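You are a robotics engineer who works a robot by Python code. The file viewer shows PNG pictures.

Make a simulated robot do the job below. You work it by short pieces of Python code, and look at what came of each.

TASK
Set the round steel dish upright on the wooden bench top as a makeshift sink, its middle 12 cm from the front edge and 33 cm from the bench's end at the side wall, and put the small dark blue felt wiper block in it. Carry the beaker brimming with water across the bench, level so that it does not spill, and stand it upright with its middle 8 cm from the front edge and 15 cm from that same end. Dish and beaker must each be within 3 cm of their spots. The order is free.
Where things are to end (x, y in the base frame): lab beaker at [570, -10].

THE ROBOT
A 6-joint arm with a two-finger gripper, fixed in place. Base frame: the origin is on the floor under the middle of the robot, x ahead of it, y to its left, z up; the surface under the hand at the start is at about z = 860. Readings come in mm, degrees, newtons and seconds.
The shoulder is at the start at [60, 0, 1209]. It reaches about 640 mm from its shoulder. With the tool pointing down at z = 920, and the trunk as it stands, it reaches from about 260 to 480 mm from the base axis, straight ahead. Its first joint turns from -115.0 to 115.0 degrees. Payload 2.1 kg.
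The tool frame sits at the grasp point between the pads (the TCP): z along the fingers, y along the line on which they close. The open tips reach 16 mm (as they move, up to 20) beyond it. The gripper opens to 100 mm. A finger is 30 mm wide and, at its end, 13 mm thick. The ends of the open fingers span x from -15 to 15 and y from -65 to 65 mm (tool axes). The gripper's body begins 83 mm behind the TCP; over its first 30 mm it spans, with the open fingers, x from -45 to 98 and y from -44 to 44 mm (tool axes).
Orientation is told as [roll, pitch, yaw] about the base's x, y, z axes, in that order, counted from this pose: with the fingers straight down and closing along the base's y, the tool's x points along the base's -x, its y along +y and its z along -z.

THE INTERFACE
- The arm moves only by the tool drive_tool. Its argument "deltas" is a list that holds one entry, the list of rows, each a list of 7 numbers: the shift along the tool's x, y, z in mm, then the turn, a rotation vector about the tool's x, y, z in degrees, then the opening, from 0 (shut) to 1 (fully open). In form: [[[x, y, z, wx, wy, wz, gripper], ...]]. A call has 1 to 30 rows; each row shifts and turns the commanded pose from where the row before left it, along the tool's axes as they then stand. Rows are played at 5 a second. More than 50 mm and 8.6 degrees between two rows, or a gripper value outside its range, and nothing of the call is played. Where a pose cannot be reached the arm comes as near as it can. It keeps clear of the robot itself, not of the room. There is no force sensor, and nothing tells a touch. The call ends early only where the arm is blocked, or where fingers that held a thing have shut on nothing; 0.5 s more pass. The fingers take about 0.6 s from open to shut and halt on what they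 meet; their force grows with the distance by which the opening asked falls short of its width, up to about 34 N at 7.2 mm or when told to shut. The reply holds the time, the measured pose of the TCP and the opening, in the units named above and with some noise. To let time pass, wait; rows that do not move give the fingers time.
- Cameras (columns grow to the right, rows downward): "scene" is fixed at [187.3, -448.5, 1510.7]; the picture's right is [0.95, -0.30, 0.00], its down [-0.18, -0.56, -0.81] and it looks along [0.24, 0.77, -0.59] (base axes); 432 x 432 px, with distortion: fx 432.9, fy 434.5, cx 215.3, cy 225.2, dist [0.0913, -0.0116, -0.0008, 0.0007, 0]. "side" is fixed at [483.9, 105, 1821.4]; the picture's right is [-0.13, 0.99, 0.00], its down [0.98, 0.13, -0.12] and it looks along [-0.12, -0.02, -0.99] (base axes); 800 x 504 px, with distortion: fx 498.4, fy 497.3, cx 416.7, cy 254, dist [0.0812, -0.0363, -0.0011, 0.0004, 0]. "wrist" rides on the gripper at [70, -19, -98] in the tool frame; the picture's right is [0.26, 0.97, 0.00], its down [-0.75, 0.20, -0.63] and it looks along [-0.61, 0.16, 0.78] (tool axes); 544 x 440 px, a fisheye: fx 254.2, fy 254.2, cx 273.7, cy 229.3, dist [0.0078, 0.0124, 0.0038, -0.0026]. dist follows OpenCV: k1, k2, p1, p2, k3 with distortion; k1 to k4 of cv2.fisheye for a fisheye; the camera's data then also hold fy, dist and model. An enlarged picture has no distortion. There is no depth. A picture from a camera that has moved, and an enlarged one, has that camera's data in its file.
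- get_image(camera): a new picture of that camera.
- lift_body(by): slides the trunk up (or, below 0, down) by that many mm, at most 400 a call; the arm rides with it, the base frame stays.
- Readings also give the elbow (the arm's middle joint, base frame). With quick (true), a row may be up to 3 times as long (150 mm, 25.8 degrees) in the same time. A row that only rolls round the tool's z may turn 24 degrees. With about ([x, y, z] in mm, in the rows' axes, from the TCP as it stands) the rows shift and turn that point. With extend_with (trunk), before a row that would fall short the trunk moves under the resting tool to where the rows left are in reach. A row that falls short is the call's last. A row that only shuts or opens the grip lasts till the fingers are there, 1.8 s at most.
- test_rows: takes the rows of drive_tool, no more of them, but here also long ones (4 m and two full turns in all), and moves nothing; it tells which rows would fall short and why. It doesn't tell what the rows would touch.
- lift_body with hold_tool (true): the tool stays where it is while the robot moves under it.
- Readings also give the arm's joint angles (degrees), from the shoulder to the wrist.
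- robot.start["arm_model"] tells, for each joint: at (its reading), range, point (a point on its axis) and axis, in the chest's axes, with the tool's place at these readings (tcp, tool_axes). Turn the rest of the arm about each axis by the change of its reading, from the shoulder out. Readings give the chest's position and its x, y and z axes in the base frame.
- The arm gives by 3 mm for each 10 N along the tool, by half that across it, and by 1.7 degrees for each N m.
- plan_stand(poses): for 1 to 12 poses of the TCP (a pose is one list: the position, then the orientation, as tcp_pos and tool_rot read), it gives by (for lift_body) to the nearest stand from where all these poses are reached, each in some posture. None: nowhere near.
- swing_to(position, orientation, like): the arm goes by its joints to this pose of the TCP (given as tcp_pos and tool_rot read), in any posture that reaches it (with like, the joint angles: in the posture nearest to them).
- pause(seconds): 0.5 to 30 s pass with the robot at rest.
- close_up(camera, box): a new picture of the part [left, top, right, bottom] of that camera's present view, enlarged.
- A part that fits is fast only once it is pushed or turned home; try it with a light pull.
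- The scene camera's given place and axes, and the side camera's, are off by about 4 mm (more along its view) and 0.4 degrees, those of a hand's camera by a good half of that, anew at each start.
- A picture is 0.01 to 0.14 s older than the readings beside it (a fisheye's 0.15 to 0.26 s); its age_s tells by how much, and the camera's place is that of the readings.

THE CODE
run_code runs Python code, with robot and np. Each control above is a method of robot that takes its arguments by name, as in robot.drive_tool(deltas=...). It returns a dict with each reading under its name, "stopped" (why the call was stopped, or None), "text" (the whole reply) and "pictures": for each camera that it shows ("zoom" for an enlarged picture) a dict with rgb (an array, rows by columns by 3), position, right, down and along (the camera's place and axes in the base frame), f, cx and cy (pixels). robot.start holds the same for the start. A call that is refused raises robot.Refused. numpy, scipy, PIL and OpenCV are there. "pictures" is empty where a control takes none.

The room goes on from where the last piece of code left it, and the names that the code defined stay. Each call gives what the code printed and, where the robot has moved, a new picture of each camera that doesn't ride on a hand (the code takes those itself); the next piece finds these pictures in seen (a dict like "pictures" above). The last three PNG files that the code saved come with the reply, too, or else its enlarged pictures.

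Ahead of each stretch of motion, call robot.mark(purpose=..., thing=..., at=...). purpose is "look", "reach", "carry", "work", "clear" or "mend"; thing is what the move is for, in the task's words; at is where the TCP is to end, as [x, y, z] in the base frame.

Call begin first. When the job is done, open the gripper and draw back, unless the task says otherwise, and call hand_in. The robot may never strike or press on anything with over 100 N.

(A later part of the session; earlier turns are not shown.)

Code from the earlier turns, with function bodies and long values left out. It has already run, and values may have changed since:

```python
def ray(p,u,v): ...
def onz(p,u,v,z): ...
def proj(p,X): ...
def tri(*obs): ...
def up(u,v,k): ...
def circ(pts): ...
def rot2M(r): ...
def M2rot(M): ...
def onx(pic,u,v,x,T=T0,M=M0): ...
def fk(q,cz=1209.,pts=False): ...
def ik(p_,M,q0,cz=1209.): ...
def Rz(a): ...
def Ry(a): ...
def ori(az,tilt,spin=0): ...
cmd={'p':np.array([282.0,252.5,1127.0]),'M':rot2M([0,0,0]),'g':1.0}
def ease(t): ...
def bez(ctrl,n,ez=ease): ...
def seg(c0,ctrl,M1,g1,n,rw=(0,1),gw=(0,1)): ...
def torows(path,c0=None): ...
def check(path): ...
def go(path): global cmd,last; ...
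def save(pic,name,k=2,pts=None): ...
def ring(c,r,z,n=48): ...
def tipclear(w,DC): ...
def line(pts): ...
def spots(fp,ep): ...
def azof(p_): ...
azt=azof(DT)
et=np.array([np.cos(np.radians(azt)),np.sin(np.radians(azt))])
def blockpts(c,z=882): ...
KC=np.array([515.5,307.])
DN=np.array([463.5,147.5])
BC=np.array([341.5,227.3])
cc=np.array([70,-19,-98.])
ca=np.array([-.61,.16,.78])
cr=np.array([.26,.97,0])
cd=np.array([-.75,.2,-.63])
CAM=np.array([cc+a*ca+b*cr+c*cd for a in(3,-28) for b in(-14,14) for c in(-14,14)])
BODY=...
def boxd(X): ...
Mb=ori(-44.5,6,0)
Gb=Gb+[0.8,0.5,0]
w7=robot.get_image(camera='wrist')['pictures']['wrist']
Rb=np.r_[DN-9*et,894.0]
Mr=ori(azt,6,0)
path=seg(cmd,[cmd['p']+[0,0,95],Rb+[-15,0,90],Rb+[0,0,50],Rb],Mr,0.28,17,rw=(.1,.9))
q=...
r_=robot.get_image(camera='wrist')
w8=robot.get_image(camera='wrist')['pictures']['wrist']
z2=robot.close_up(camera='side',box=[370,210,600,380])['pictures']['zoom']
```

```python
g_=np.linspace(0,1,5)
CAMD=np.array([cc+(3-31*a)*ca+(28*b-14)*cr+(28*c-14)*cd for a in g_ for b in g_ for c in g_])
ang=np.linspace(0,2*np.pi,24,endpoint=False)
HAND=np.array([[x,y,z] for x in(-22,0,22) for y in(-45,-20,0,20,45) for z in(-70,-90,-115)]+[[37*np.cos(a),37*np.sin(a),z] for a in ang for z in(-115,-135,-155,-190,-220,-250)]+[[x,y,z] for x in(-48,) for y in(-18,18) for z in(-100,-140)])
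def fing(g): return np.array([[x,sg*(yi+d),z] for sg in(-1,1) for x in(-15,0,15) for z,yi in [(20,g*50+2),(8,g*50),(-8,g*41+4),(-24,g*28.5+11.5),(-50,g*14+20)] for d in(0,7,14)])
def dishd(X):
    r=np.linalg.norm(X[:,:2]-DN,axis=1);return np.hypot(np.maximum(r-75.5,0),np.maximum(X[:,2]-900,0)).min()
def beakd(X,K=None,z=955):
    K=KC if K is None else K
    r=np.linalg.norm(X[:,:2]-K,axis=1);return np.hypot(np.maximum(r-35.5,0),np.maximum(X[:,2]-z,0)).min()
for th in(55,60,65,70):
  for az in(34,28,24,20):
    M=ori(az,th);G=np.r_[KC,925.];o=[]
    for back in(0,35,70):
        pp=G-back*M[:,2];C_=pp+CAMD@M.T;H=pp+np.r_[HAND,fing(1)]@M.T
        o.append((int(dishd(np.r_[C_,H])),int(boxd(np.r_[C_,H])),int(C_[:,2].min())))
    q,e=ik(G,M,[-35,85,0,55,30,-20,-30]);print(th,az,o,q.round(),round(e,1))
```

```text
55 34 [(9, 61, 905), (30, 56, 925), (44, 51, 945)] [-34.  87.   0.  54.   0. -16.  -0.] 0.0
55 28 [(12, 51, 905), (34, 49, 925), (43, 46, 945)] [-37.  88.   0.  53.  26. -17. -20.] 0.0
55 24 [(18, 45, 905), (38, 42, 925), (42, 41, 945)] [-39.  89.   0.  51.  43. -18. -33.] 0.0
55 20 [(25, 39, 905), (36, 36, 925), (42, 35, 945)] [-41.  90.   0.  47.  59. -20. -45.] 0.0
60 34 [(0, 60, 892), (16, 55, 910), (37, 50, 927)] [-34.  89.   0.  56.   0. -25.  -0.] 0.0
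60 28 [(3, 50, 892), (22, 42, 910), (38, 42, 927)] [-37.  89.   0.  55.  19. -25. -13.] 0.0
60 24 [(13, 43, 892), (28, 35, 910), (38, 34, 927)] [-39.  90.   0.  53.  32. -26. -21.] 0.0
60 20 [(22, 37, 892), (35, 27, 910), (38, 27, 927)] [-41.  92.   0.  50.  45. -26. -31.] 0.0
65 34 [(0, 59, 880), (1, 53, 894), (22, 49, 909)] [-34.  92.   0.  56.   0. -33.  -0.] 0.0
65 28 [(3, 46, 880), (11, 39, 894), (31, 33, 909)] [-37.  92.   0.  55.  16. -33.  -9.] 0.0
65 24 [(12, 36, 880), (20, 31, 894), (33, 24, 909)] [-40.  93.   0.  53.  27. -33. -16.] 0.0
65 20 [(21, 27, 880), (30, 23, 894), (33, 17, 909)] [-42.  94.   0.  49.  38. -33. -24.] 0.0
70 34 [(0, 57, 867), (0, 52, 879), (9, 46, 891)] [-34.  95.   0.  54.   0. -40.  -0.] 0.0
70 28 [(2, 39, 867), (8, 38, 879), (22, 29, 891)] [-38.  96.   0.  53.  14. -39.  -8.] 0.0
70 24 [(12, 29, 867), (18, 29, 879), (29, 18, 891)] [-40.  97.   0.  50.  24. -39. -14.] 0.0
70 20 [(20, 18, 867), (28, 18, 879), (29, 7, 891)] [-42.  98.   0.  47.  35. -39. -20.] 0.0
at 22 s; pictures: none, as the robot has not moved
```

```python
Mk=ori(21,60);Gk=np.r_[KC,925.];Pk=Gk-70*Mk[:,2]
n=19
pts,_=bez([cmd['p'],cmd['p']+[-3,0,75],np.array([430,150,1015.]),Gk-150*Mk[:,2],Gk-125*Mk[:,2],Pk],n)
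path=[]
for i,pp in enumerate(pts):
    t=(i+1)/n;a=ease((t-.12)/.66);b=ease((t-.6)/.35)
    path.append(dict(p=pp,M=ori(azof(pp)*(1-b)+21*b,6+54*a),g=float(.58+.42*np.clip((t-.25)/.3,0,1))))
full=path+seg(path[-1],[Gk],Mk,1.,7)
def report(full):
    q=np.array(last['joint angles'])
    for w in full:
        q,e=ik(w['p'],w['M'],q);X=w['p']+np.r_[CAMD,HAND,fing(w['g'])]@w['M'].T
        print(w['p'].round(),round(w['g'],2),'dish',dishd(X).round(),'box',boxd(X).round(),'beaker',beakd(X).round(),q.round(),round(e,1))
report(full);check(full)
```

```text
[455. 144. 896.] 0.58 dish 0.0 box 144.0 beaker 94.0 [-20.  81.   0.  47.  -0.  46.   0.] 0.0
[455. 144. 901.] 0.58 dish 0.0 box 144.0 beaker 94.0 [-20.  79.   0.  49.  -0.  46.   0.] 0.0
[454. 145. 909.] 0.58 dish 0.0 box 144.0 beaker 94.0 [-20.  77.   0.  52.  -0.  45.   0.] 0.0
[453. 145. 920.] 0.58 dish 0.0 box 142.0 beaker 94.0 [-20.  72.   0.  60.  -0.  40.   0.] 0.0
[451. 146. 933.] 0.6 dish 10.0 box 140.0 beaker 92.0 [-21.  65.   0.  71.  -0.  32.   0.] 0.0
[447. 150. 948.] 0.67 dish 25.0 box 137.0 beaker 88.0 [-21.  59.   0.  83.  -0.  22.   0.] 0.0
[442. 157. 964.] 0.75 dish 40.0 box 129.0 beaker 83.0 [-22.  53.   0.  94.  -0.  11.   0.] 0.0
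[436. 168. 978.] 0.82 dish 53.0 box 113.0 beaker 79.0 [-24.  48.   0. 104.   2.  -1.  -2.] 0.0
[429. 184. 987.] 0.89 dish 62.0 box 93.0 beaker 78.0 [-27.  46.   0. 112.   0. -13.  -0.] 0.0
[423. 202. 993.] 0.97 dish 68.0 box 73.0 beaker 79.0 [-29.  46.   0. 117.   0. -25.  -0.] 0.0
[419. 222. 994.] 1.0 dish 70.0 box 54.0 beaker 80.0 [-32.  49.   0. 119.   0. -36.  -0.] 0.0
[418. 241. 992.] 1.0 dish 68.0 box 40.0 beaker 80.0 [-34.  53.   0. 118.   1. -44.  -0.] 0.0
[421. 257. 987.] 1.0 dish 63.0 box 31.0 beaker 65.0 [-37.  58.   0. 114.   4. -49.  -1.] 0.0
[429. 269. 980.] 1.0 dish 57.0 box 29.0 beaker 52.0 [-40.  62.   0. 109.  10. -50.  -2.] 0.0
[439. 276. 973.] 1.0 dish 50.0 box 32.0 beaker 42.0 [-42.  65.   0. 103.  17. -48.  -4.] 0.0
[447. 281. 967.] 1.0 dish 45.0 box 32.0 beaker 36.0 [-44.  68.   0.  97.  23. -46.  -7.] 0.0
[454. 283. 963.] 1.0 dish 41.0 box 30.0 beaker 32.0 [-44.  70.   0.  93.  28. -44.  -9.] 0.0
[458. 285. 961.] 1.0 dish 39.0 box 29.0 beaker 30.0 [-45.  71.   0.  91.  30. -43. -11.] 0.0
[459. 285. 960.] 1.0 dish 38.0 box 29.0 beaker 29.0 [-44.  71.   0.  90.  30. -43. -11.] 0.0
[462. 286. 958.] 1.0 dish 37.0 box 29.0 beaker 27.0 [-44.  72.   0.  88.  30. -42. -11.] 0.0
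[470. 289. 953.] 1.0 dish 35.0 box 30.0 beaker 22.0 [-44.  74.   0.  84.  31. -41. -13.] 0.0
[481. 294. 946.] 1.0 dish 35.0 box 29.0 beaker 18.0 [-43.  78.   0.  78.  32. -38. -15.] 0.0
[493. 299. 939.] 1.0 dish 30.0 box 31.0 beaker 15.0 [-42.  82.   0.  69.  34. -34. -18.] 0.0
[505. 303. 932.] 1.0 dish 24.0 box 35.0 beaker 11.0 [-41.  86.   0.  61.  37. -30. -22.] 0.0
[513. 306. 927.] 1.0 dish 21.0 box 38.0 beaker 8.0 [-41.  90.   0.  53.  40. -27. -26.] 0.0
[516. 307. 925.] 1.0 dish 20.0 box 39.0 beaker 7.0 [-41.  91.   0.  50.  42. -26. -28.] 0.0
rows 26 max step 20.2 max turn 7.2
every row is in reach
at 22 s; pictures: scene, side
```

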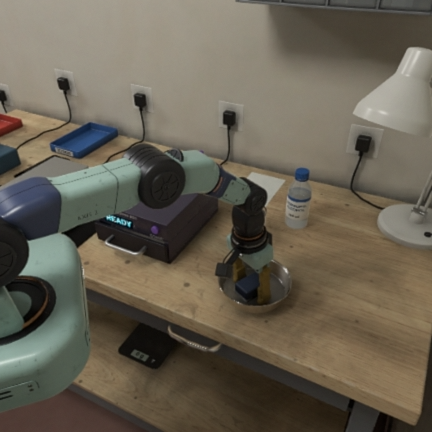

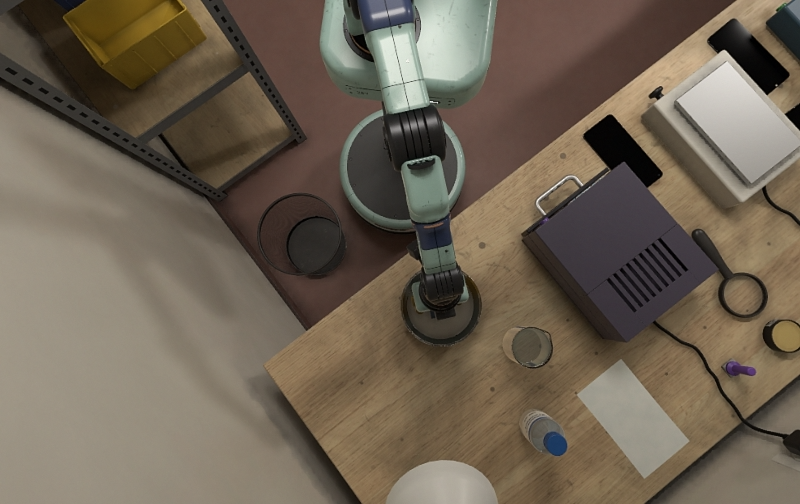

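```python
robot.mark(purpose='reach',thing='beaker brimming with water',at=Gk.round().tolist())
go(path)
w9=robot.get_image(camera='wrist')['pictures']['wrist']
save(w9,'w.png',2,np.r_[ring(DN,75,899),ring(KC,35,954,24),ring(KC,35,862,24)])
z2=robot.close_up(camera='side',box=[370,210,600,380])['pictures']['zoom'];save(z2,'z2.png',2,np.r_[ring(DN,75,899),ring(KC,35,954,24),[cmd['p']+cmd['M']@np.array([0,y,10.]) for y in(-58,0,58)]])
z1=robot.close_up(camera='scene',box=[130,150,300,320])['pictures']['zoom'];save(z1,'z.png',2)
```

```text
t: 26.1
tcp_pos: [459.0, 286.1, 960.2]
tool_rot: [-0.2, -60.2, 21.0]
grip_width: 99.2
joint angles: [-44.6, 71.1, 0.0, 90.2, 30.4, -43.5, -10.9]
elbow: [215.3, 151.2, 1250.1]
joints allow a turn about the tool's z of: [180.0, -160.0]
trunk travel left (down, up): [-844.0, 146.0]
chest position: [0.3, 1.3, 1209.2]
chest axes: [[1.0, 0.0, -0.0001], [0.0, 1.0, -0.0003], [0.0001, 0.0003, 1.0]]
stopped None cmd [458.9 285.3 960. ] [  0. -60.  21.]
at 26 s; pictures: scene, side, w.png, z2.png, z.png
```

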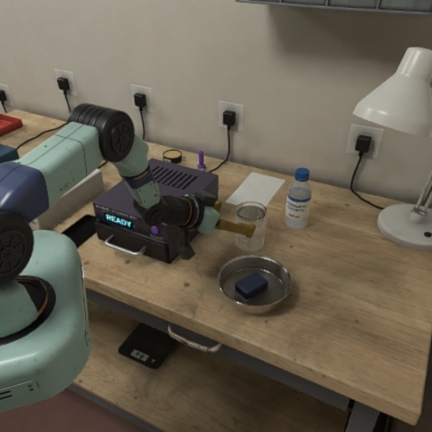

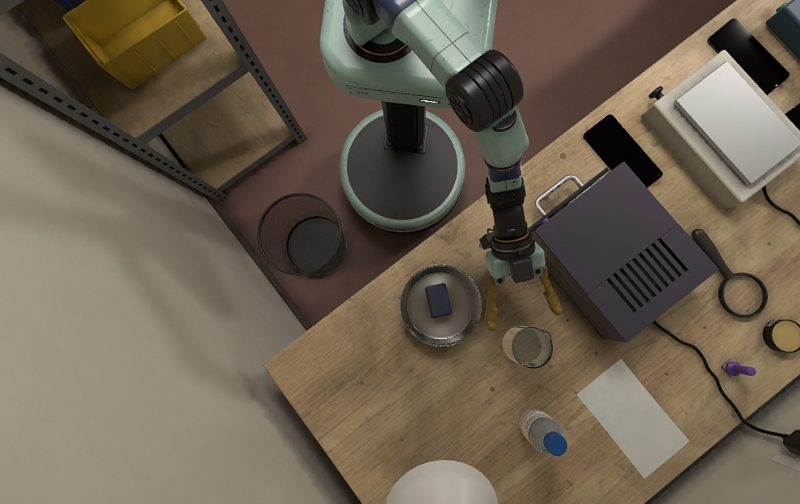

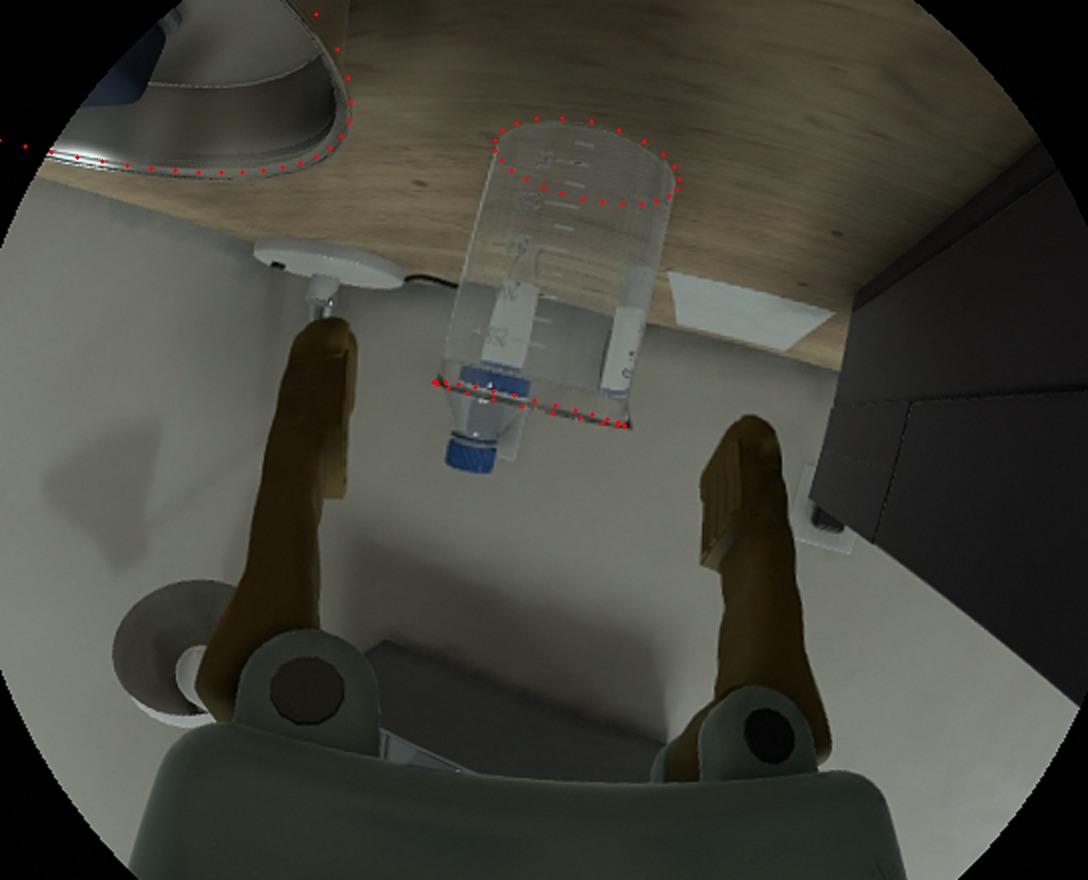

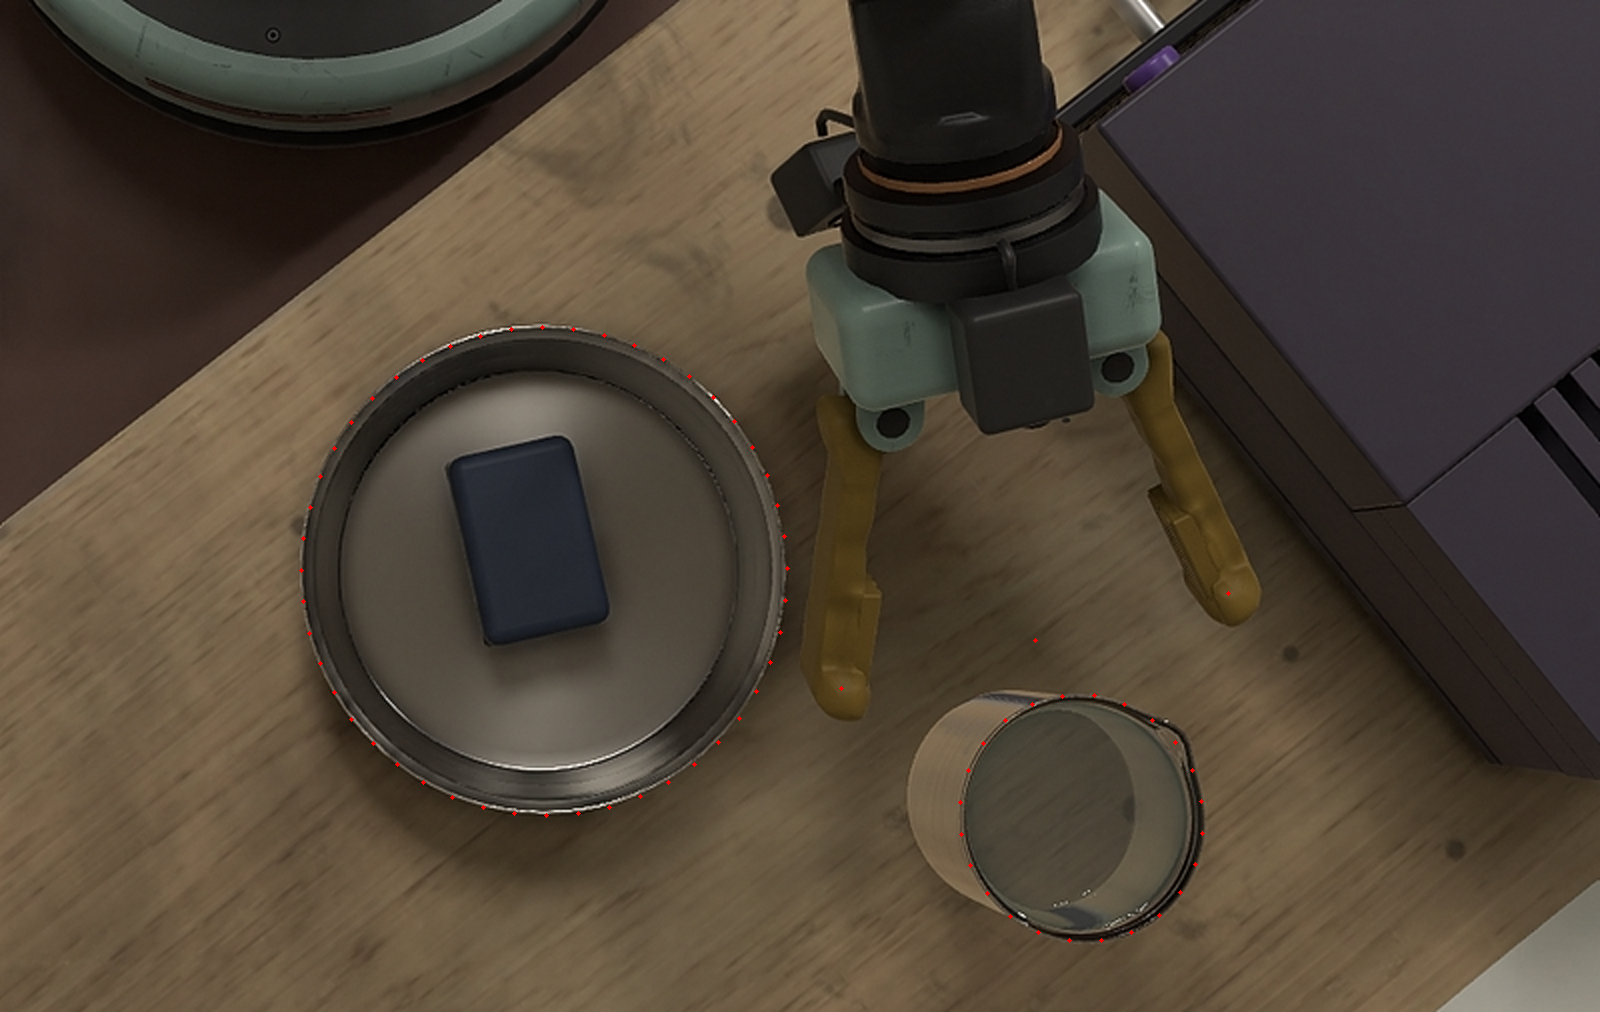

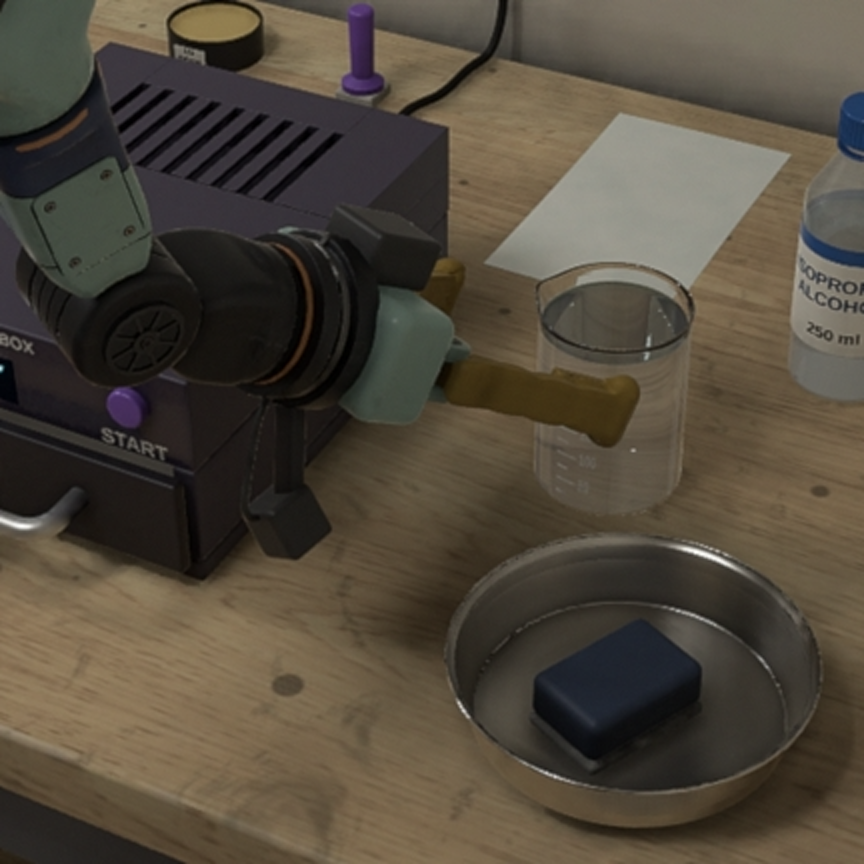

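```python
KC=np.array([515.3,306.8]);Gk=np.r_[KC,921.]
p1=seg(cmd,[Gk],Mk,1.,8)
p1+=[dict(p=Gk,M=Mk,g=g) for g in(.84,.76,.62)]
go(p1)
w10=robot.get_image(camera='wrist')['pictures']['wrist']
save(w10,'w.png',2,np.r_[ring(KC,35,954,24),ring(KC,35,862,24)])
z2=robot.close_up(camera='side',box=[420,240,600,390])['pictures']['zoom'];save(z2,'z2.png',2,np.r_[ring(DN,75,899),ring(KC,35,954,24)])
z1=robot.close_up(camera='scene',box=[170,170,300,300])['pictures']['zoom'];save(z1,'z.png',2)
```

```text
t: 29.6
tcp_pos: [516.1, 306.5, 921.2]
tool_rot: [-0.3, -60.1, 21.2]
grip_width: 73.5
joint angles: [-40.7, 91.9, 0.0, 49.8, 41.5, -26.3, -28.3]
elbow: [225.5, 141.0, 1171.9]
joints allow a turn about the tool's z of: [200.0, -140.0]
trunk travel left (down, up): [-844.0, 146.0]
chest position: [-0.3, 0.8, 1209.7]
chest axes: [[1.0, 0.0002, 0.0], [-0.0002, 1.0, -0.0006], [0.0, 0.0006, 1.0]]
stopped None cmd [515.3 306.8 921. ] [  0. -60.  21.]
at 30 s; pictures: scene, side, w.png, z2.png, z.png
```

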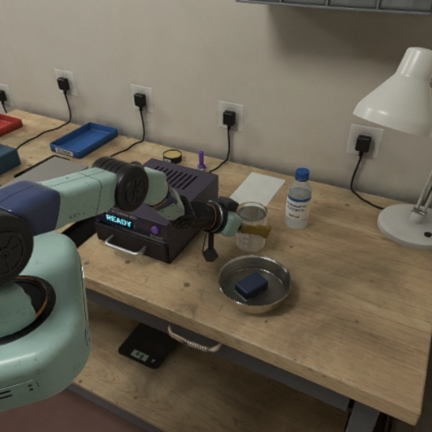

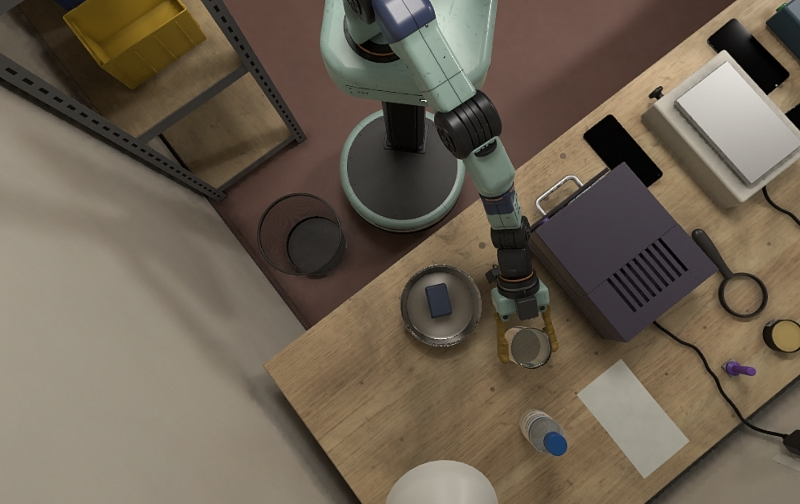

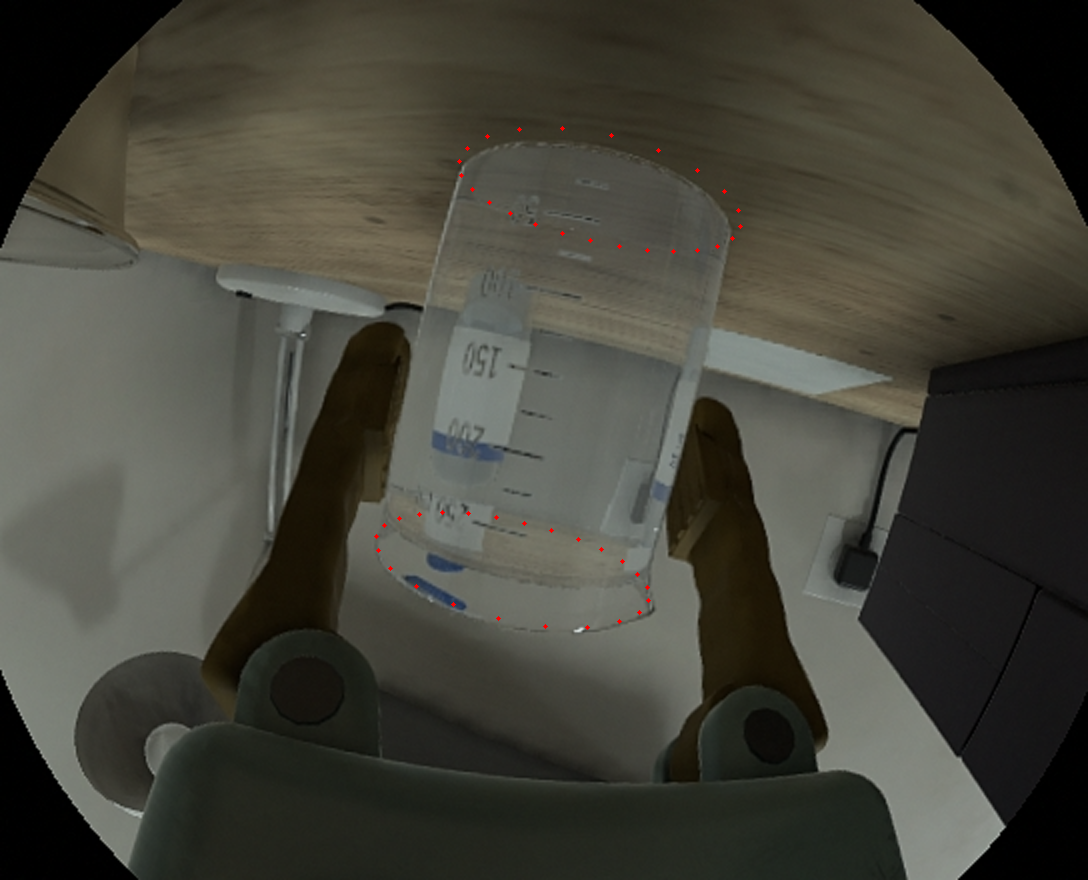

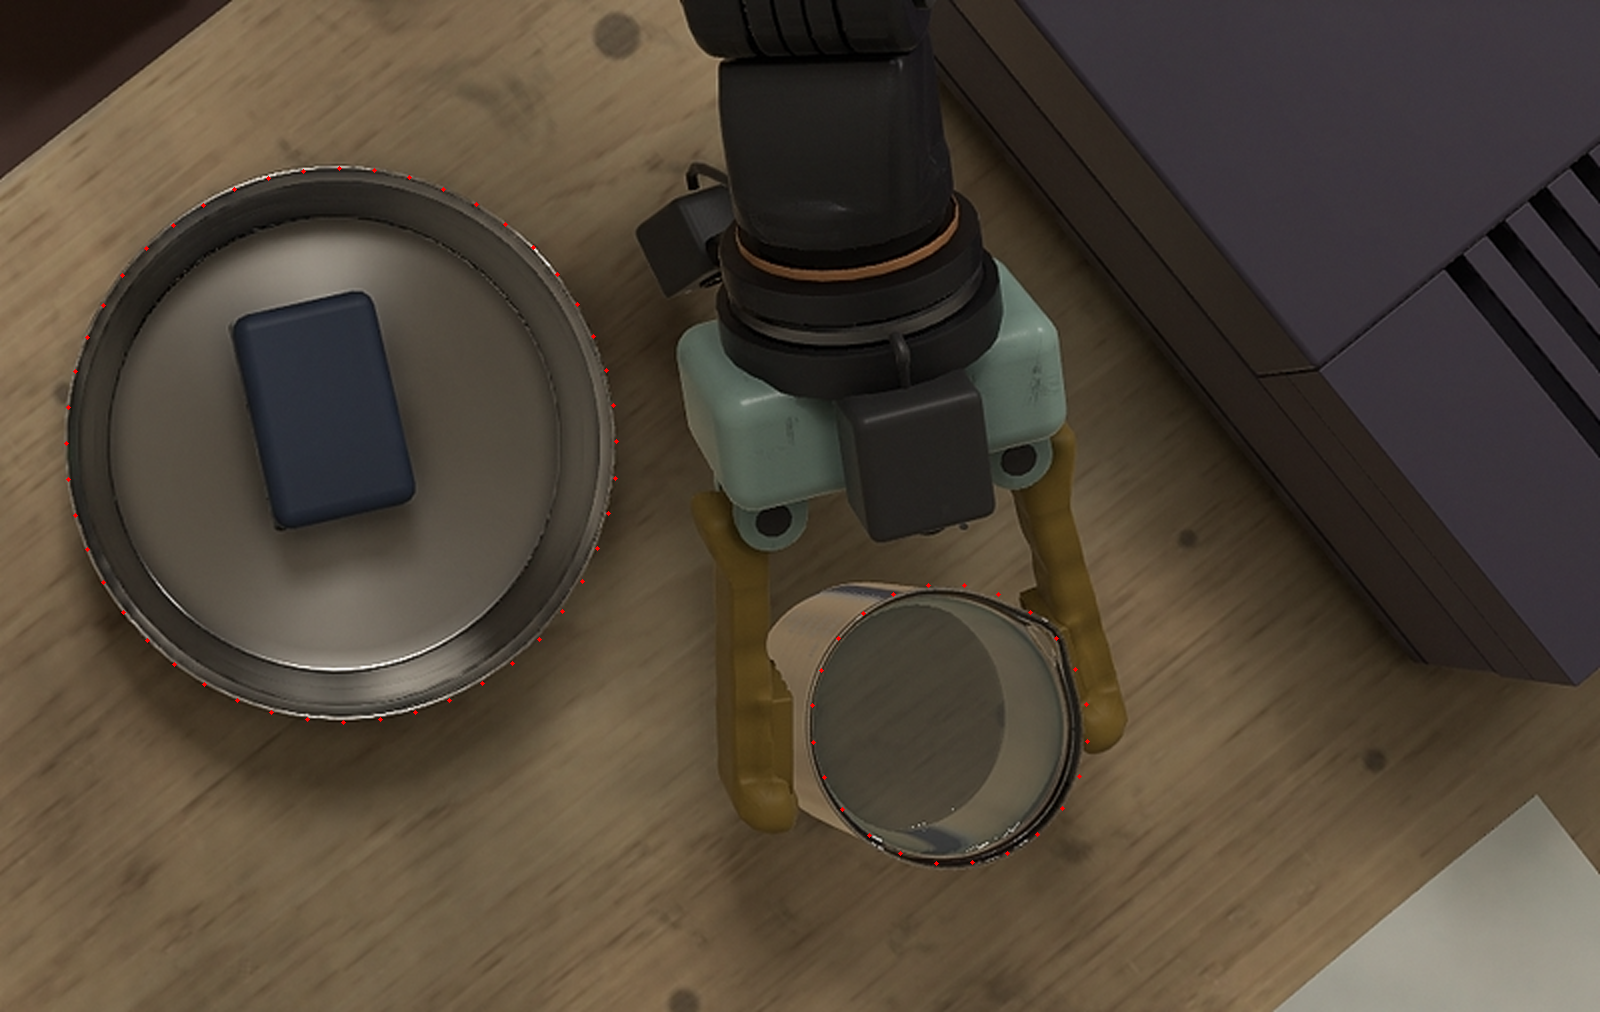

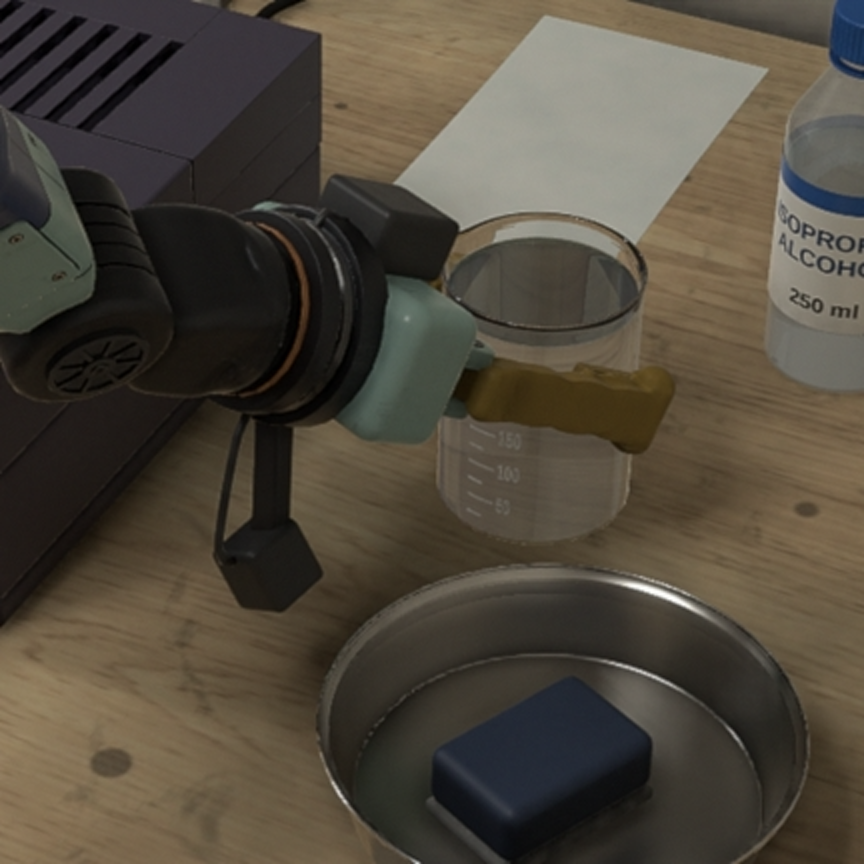

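```python
KT=np.array([566.5,-8.]);Rk=np.r_[KT-[0.7,0],921.5];Me=ori(0,60)
def mj(t): t=np.clip(t,0,1);return 10*t**3-15*t**4+6*t**5
lift=seg(cmd,[Gk+[0,0,40]],Mk,.62,8)
L=lift[-1]['p'];n=30
pts,ss=bez([L,L+[0,0,55],L+[35,-60,55],Rk+[5,40,100],Rk+[0,0,95],Rk+[0,0,55],Rk],n,ez=lambda t:0.5*mj(t)+0.5*ease(t))
carry=[dict(p=pp,M=ori(21*np.clip((pp[1]-Rk[1])/(L[1]-Rk[1]),0,1),60),g=.62) for pp in pts]
q=np.array(last['joint angles'])
for w in (lift+carry)[1::2]:
    q,e=ik(w['p'],w['M'],q);X=w['p']+np.r_[CAMD,HAND,fing(.74)]@w['M'].T
    print(w['p'].round(),'hand-dish',dishd(X).round(),'beaker-dish',dishd(ring(w['p'],35,w['p'][2]-61)).round(),'box',boxd(X).round(),q.round(),round(e,1))
check(lift+carry[1::2])
robot.mark(purpose='carry',thing='beaker brimming with water',at=Rk.round().tolist())
go(lift)
w11=robot.get_image(camera='wrist')['pictures']['wrist']
save(w11,'w.png',2,np.r_[ring(KC,35,994,24),ring(KC,35,902,24)])
z1=robot.close_up(camera='scene',box=[170,155,300,285])['pictures']['zoom'];save(z1,'z.png',2)
```

```text
[515. 307. 927.] hand-dish 20.0 beaker-dish 57.0 box 39.0 [-41.  91.   0.  51.  41. -26. -28.] 0.0
[515. 307. 941.] hand-dish 26.0 beaker-dish 57.0 box 41.0 [-41.  86.   0.  56.  40. -27. -27.] 0.0
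[515. 307. 955.] hand-dish 37.0 beaker-dish 57.0 box 46.0 [-41.  83.   0.  60.  40. -27. -27.] 0.0
[515. 307. 961.] hand-dish 42.0 beaker-dish 57.0 box 50.0 [-41.  81.   0.  62.  40. -27. -27.] 0.0
[515. 307. 964.] hand-dish 44.0 beaker-dish 57.0 box 52.0 [-41.  80.   0.  63.  40. -27. -27.] 0.0
[516. 305. 973.] hand-dish 52.0 beaker-dish 57.0 box 58.0 [-40.  78.   0.  65.  40. -27. -27.] 0.0
[520. 295. 988.] hand-dish 63.0 beaker-dish 55.0 box 74.0 [-39.  74.   0.  69.  39. -27. -26.] 0.0
[ 527.  272. 1000.] hand-dish 71.0 beaker-dish 49.0 box 97.0 [-36.  70.   0.  75.  34. -28. -22.] 0.0
[ 535.  240. 1007.] hand-dish 75.0 beaker-dish 46.0 box 122.0 [-32.  66.   0.  81.  29. -29. -18.] 0.0
[ 543.  200. 1011.] hand-dish 79.0 beaker-dish 50.0 box 149.0 [-27.  63.   0.  87.  23. -31. -13.] 0.0
[ 551.  156. 1013.] hand-dish 81.0 beaker-dish 52.0 box 178.0 [-22.  61.   0.  91.  17. -33.  -9.] 0.0
[ 557.  111. 1012.] hand-dish 81.0 beaker-dish 51.0 box 208.0 [-15.  60.   0.  94.  11. -34.  -6.] 0.0
[ 562.   67. 1008.] hand-dish 84.0 beaker-dish 50.0 box 237.0 [ -9.  61.   0.  95.   6. -36.  -3.] 0.0
[565.  27. 999.] hand-dish 91.0 beaker-dish 60.0 box 264.0 [ -4.  63.   0.  94.   2. -37.  -1.] 0.0
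[566.   1. 978.] hand-dish 88.0 beaker-dish 71.0 box 275.0 [  0.  68.   0.  91.  -1. -38.   0.] 0.0
[566.  -7. 952.] hand-dish 75.0 beaker-dish 75.0 box 272.0 [  1.  74.   0.  86.  -2. -40.   1.] 0.0
[566.  -8. 934.] hand-dish 63.0 beaker-dish 76.0 box 267.0 [  1.  78.   0.  82.  -2. -41.   1.] 0.0
[566.  -8. 924.] hand-dish 56.0 beaker-dish 76.0 box 264.0 [  1.  81.   0.  80.  -2. -41.   1.] 0.0
[566.  -8. 922.] hand-dish 54.0 beaker-dish 76.0 box 263.0 [  1.  81.   0.  79.  -2. -41.   1.] 0.0
rows 23 max step 45.9 max turn 3.0
every row is in reach
t: 32.0
tcp_pos: [515.4, 307.7, 961.0]
tool_rot: [-0.2, -60.0, 21.2]
grip_width: 73.5
joint angles: [-40.8, 80.8, 0.0, 62.1, 40.2, -27.2, -26.8]
elbow: [225.8, 144.4, 1214.7]
joints allow a turn about the tool's z of: [200.0, -140.0]
trunk travel left (down, up): [-844.0, 146.0]
chest position: [1.0, 1.2, 1209.7]
chest axes: [[1.0, 0.0, -0.0006], [0.0, 1.0, -0.0007], [0.0006, 0.0007, 1.0]]
stopped None cmd [515.3 306.8 961. ] [ -0. -60.  21.]
at 32 s; pictures: scene, side, w.png, z.png
```

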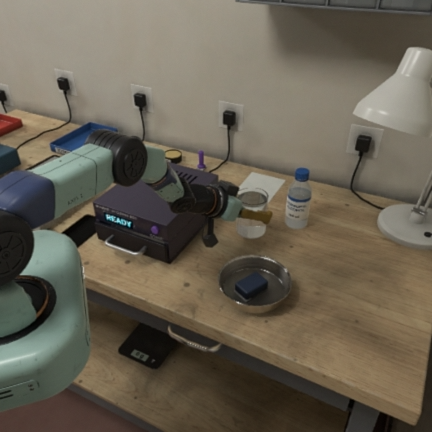

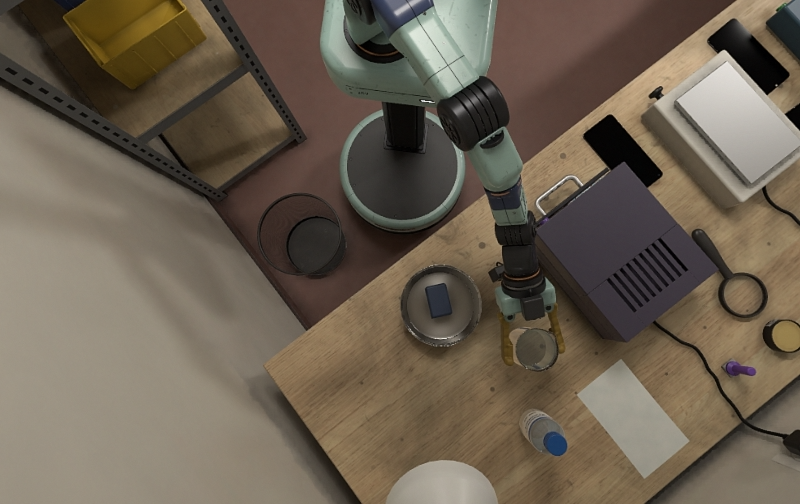

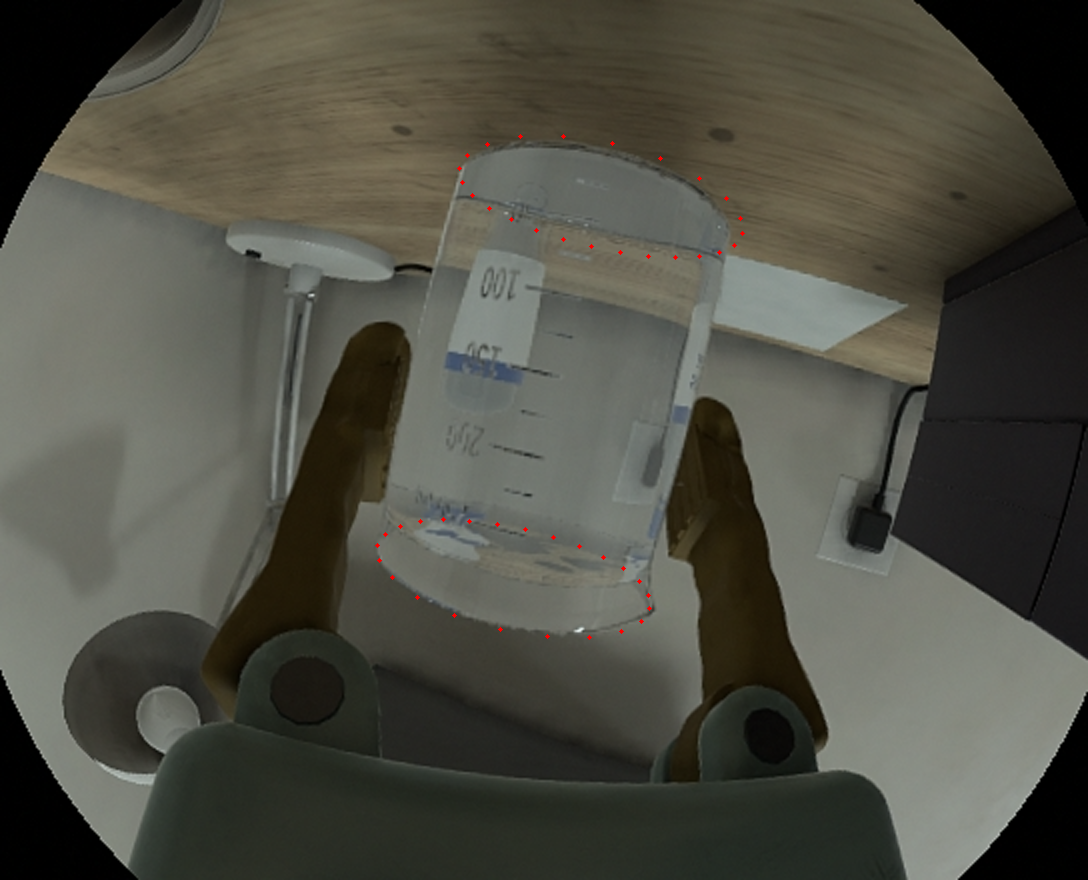

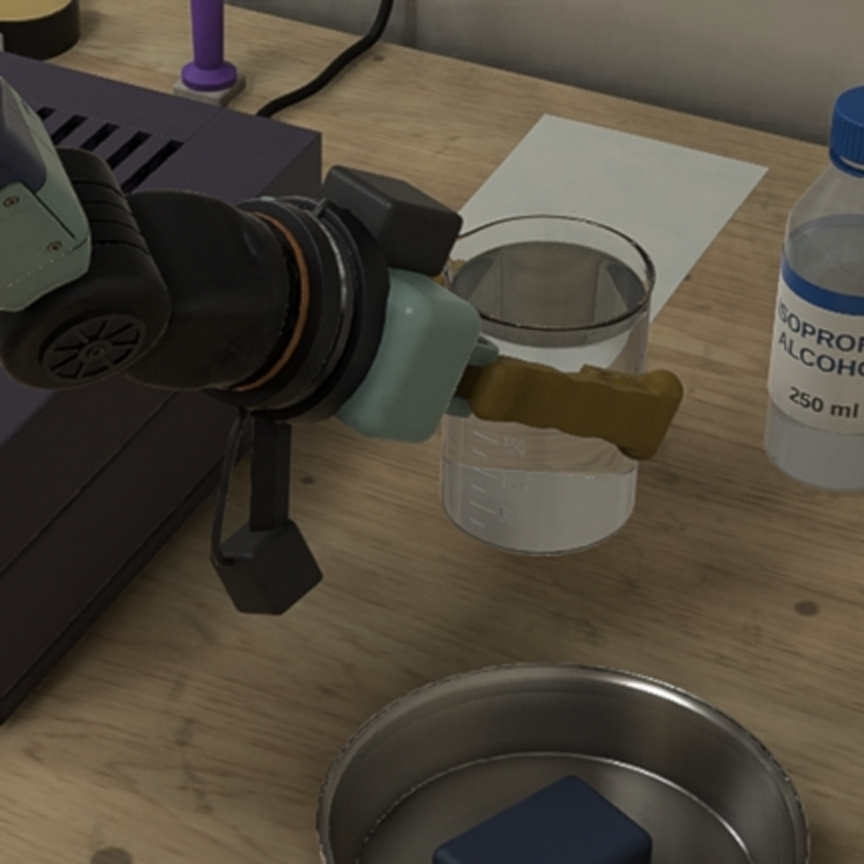

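```python
Rk[2]=921.0
pts,ss=bez([L,L+[0,0,45],L+[35,-60,42],Rk+[5,40,85],Rk+[0,0,85],Rk+[0,0,50],Rk],30,ez=lambda t:0.5*mj(t)+0.5*ease(t))
carry=[dict(p=pp,M=ori(21*np.clip((pp[1]-Rk[1])/(L[1]-Rk[1]),0,1),60),g=.62) for pp in pts]
go(carry)
w12=robot.get_image(camera='wrist')['pictures']['wrist']
save(w12,'w.png',2,np.r_[ring(KT,35,954,24),ring(KT,35,862,24)])
z1=robot.close_up(camera='scene',box=[265,240,395,370])['pictures']['zoom'];save(z1,'z.png',2)
```

```text
t: 38.6
tcp_pos: [565.2, -7.5, 922.2]
tool_rot: [0.0, -60.1, 0.2]
grip_width: 73.5
joint angles: [1.6, 81.2, 0.0, 79.6, -2.6, -40.9, 1.0]
elbow: [279.8, -6.8, 1213.2]
joints allow a turn about the tool's z of: [170.0, -170.0]
trunk travel left (down, up): [-844.0, 146.0]
chest position: [1.7, 0.6, 1208.5]
chest axes: [[1.0, -0.0001, -0.0002], [0.0001, 1.0, 0.0], [0.0002, 0.0, 1.0]]
stopped None cmd [565.8  -8.  921. ] [  0. -60.   0.]
at 39 s; pictures: scene, side, w.png, z.png
```

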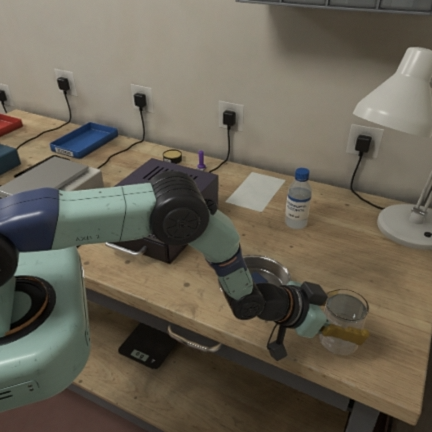

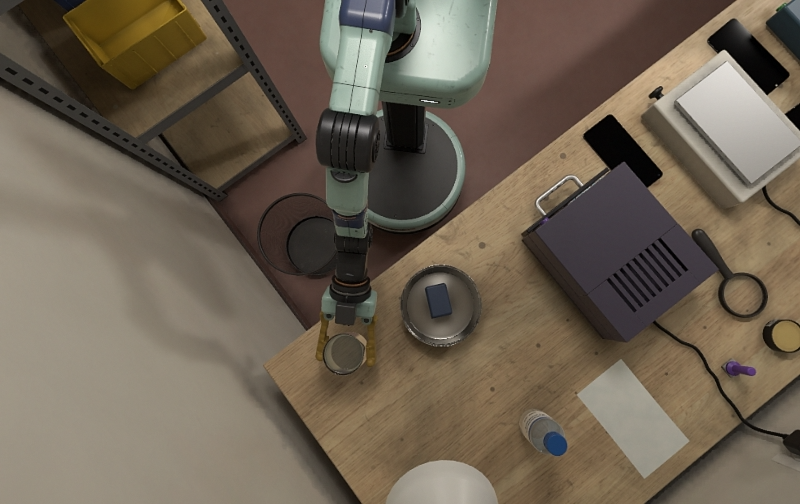

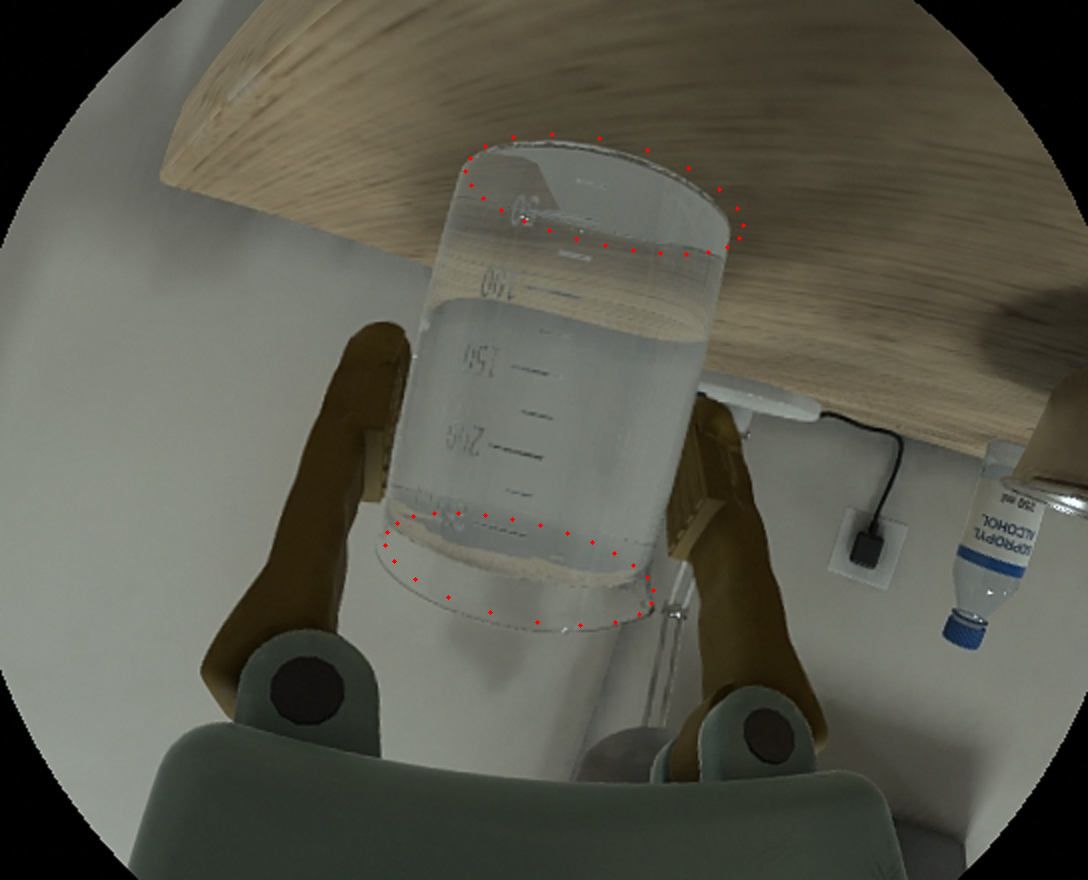

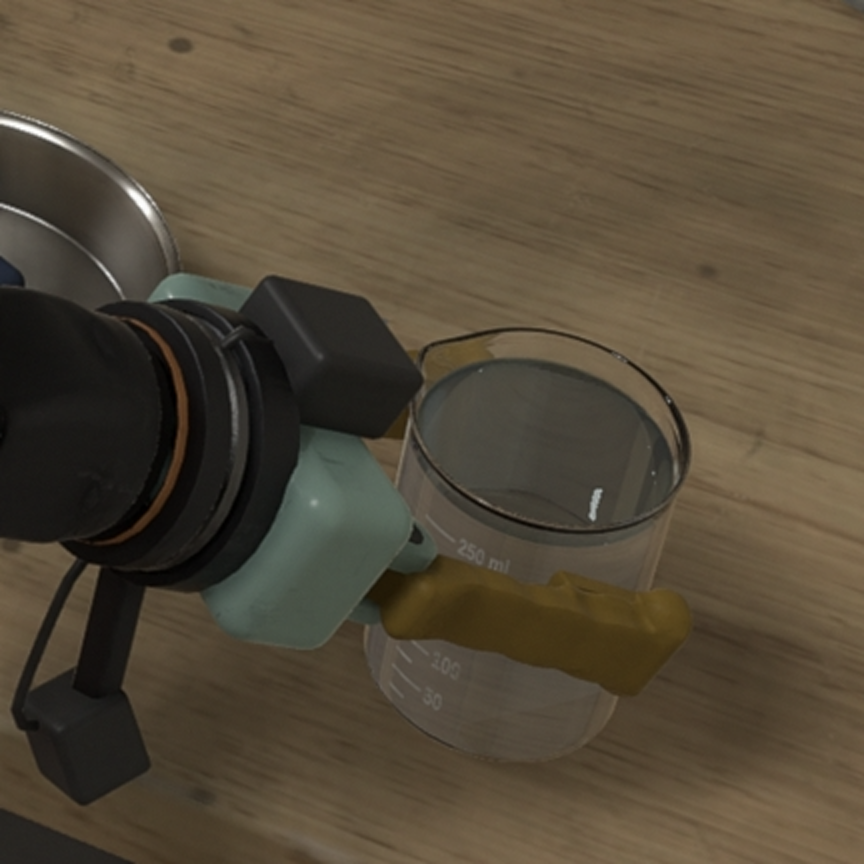

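```python
p0=cmd['p']+[0,0,-0.6]
op=[dict(p=p0,M=Me,g=.72),dict(p=p0,M=Me,g=1.0)]
E=p0-115*Me[:,2]+[0,0,55]
ret=seg(op[-1],[p0-85*Me[:,2],E],Me,1.0,10)
check(op+ret)
robot.mark(purpose='clear',thing='beaker brimming with water',at=E.round().tolist())
go(op+ret)
zf=robot.close_up(camera='side',box=[250,235,500,393])['pictures']['zoom'];save(zf,'z2.png',2,np.r_[ring(DN,75,899),ring(KT,35,954,24)])
zg=robot.close_up(camera='scene',box=[210,210,400,400])['pictures']['zoom'];save(zg,'z.png',2)
w13=robot.get_image(camera='wrist')['pictures']['wrist'];save(w13,'w.png',2)
```

```text
rows 12 max step 23.7 max turn 0.0
every row is in reach
t: 42.2
tcp_pos: [466.0, -7.6, 1034.5]
tool_rot: [-0.2, -60.2, 0.3]
grip_width: 99.5
joint angles: [2.3, 44.5, 0.0, 132.4, -2.5, -57.0, 0.1]
elbow: [235.3, -7.2, 1342.4]
joints allow a turn about the tool's z of: [170.0, -170.0]
trunk travel left (down, up): [-844.0, 146.0]
chest position: [1.4, 0.7, 1208.5]
chest axes: [[1.0, 0.0, 0.0], [0.0, 1.0, -0.0001], [0.0, 0.0001, 1.0]]
stopped None cmd [ 466.2   -8.  1032.9] [  0. -60.   0.]
at 42 s; pictures: scene, side, z2.png, z.png, w.png
```

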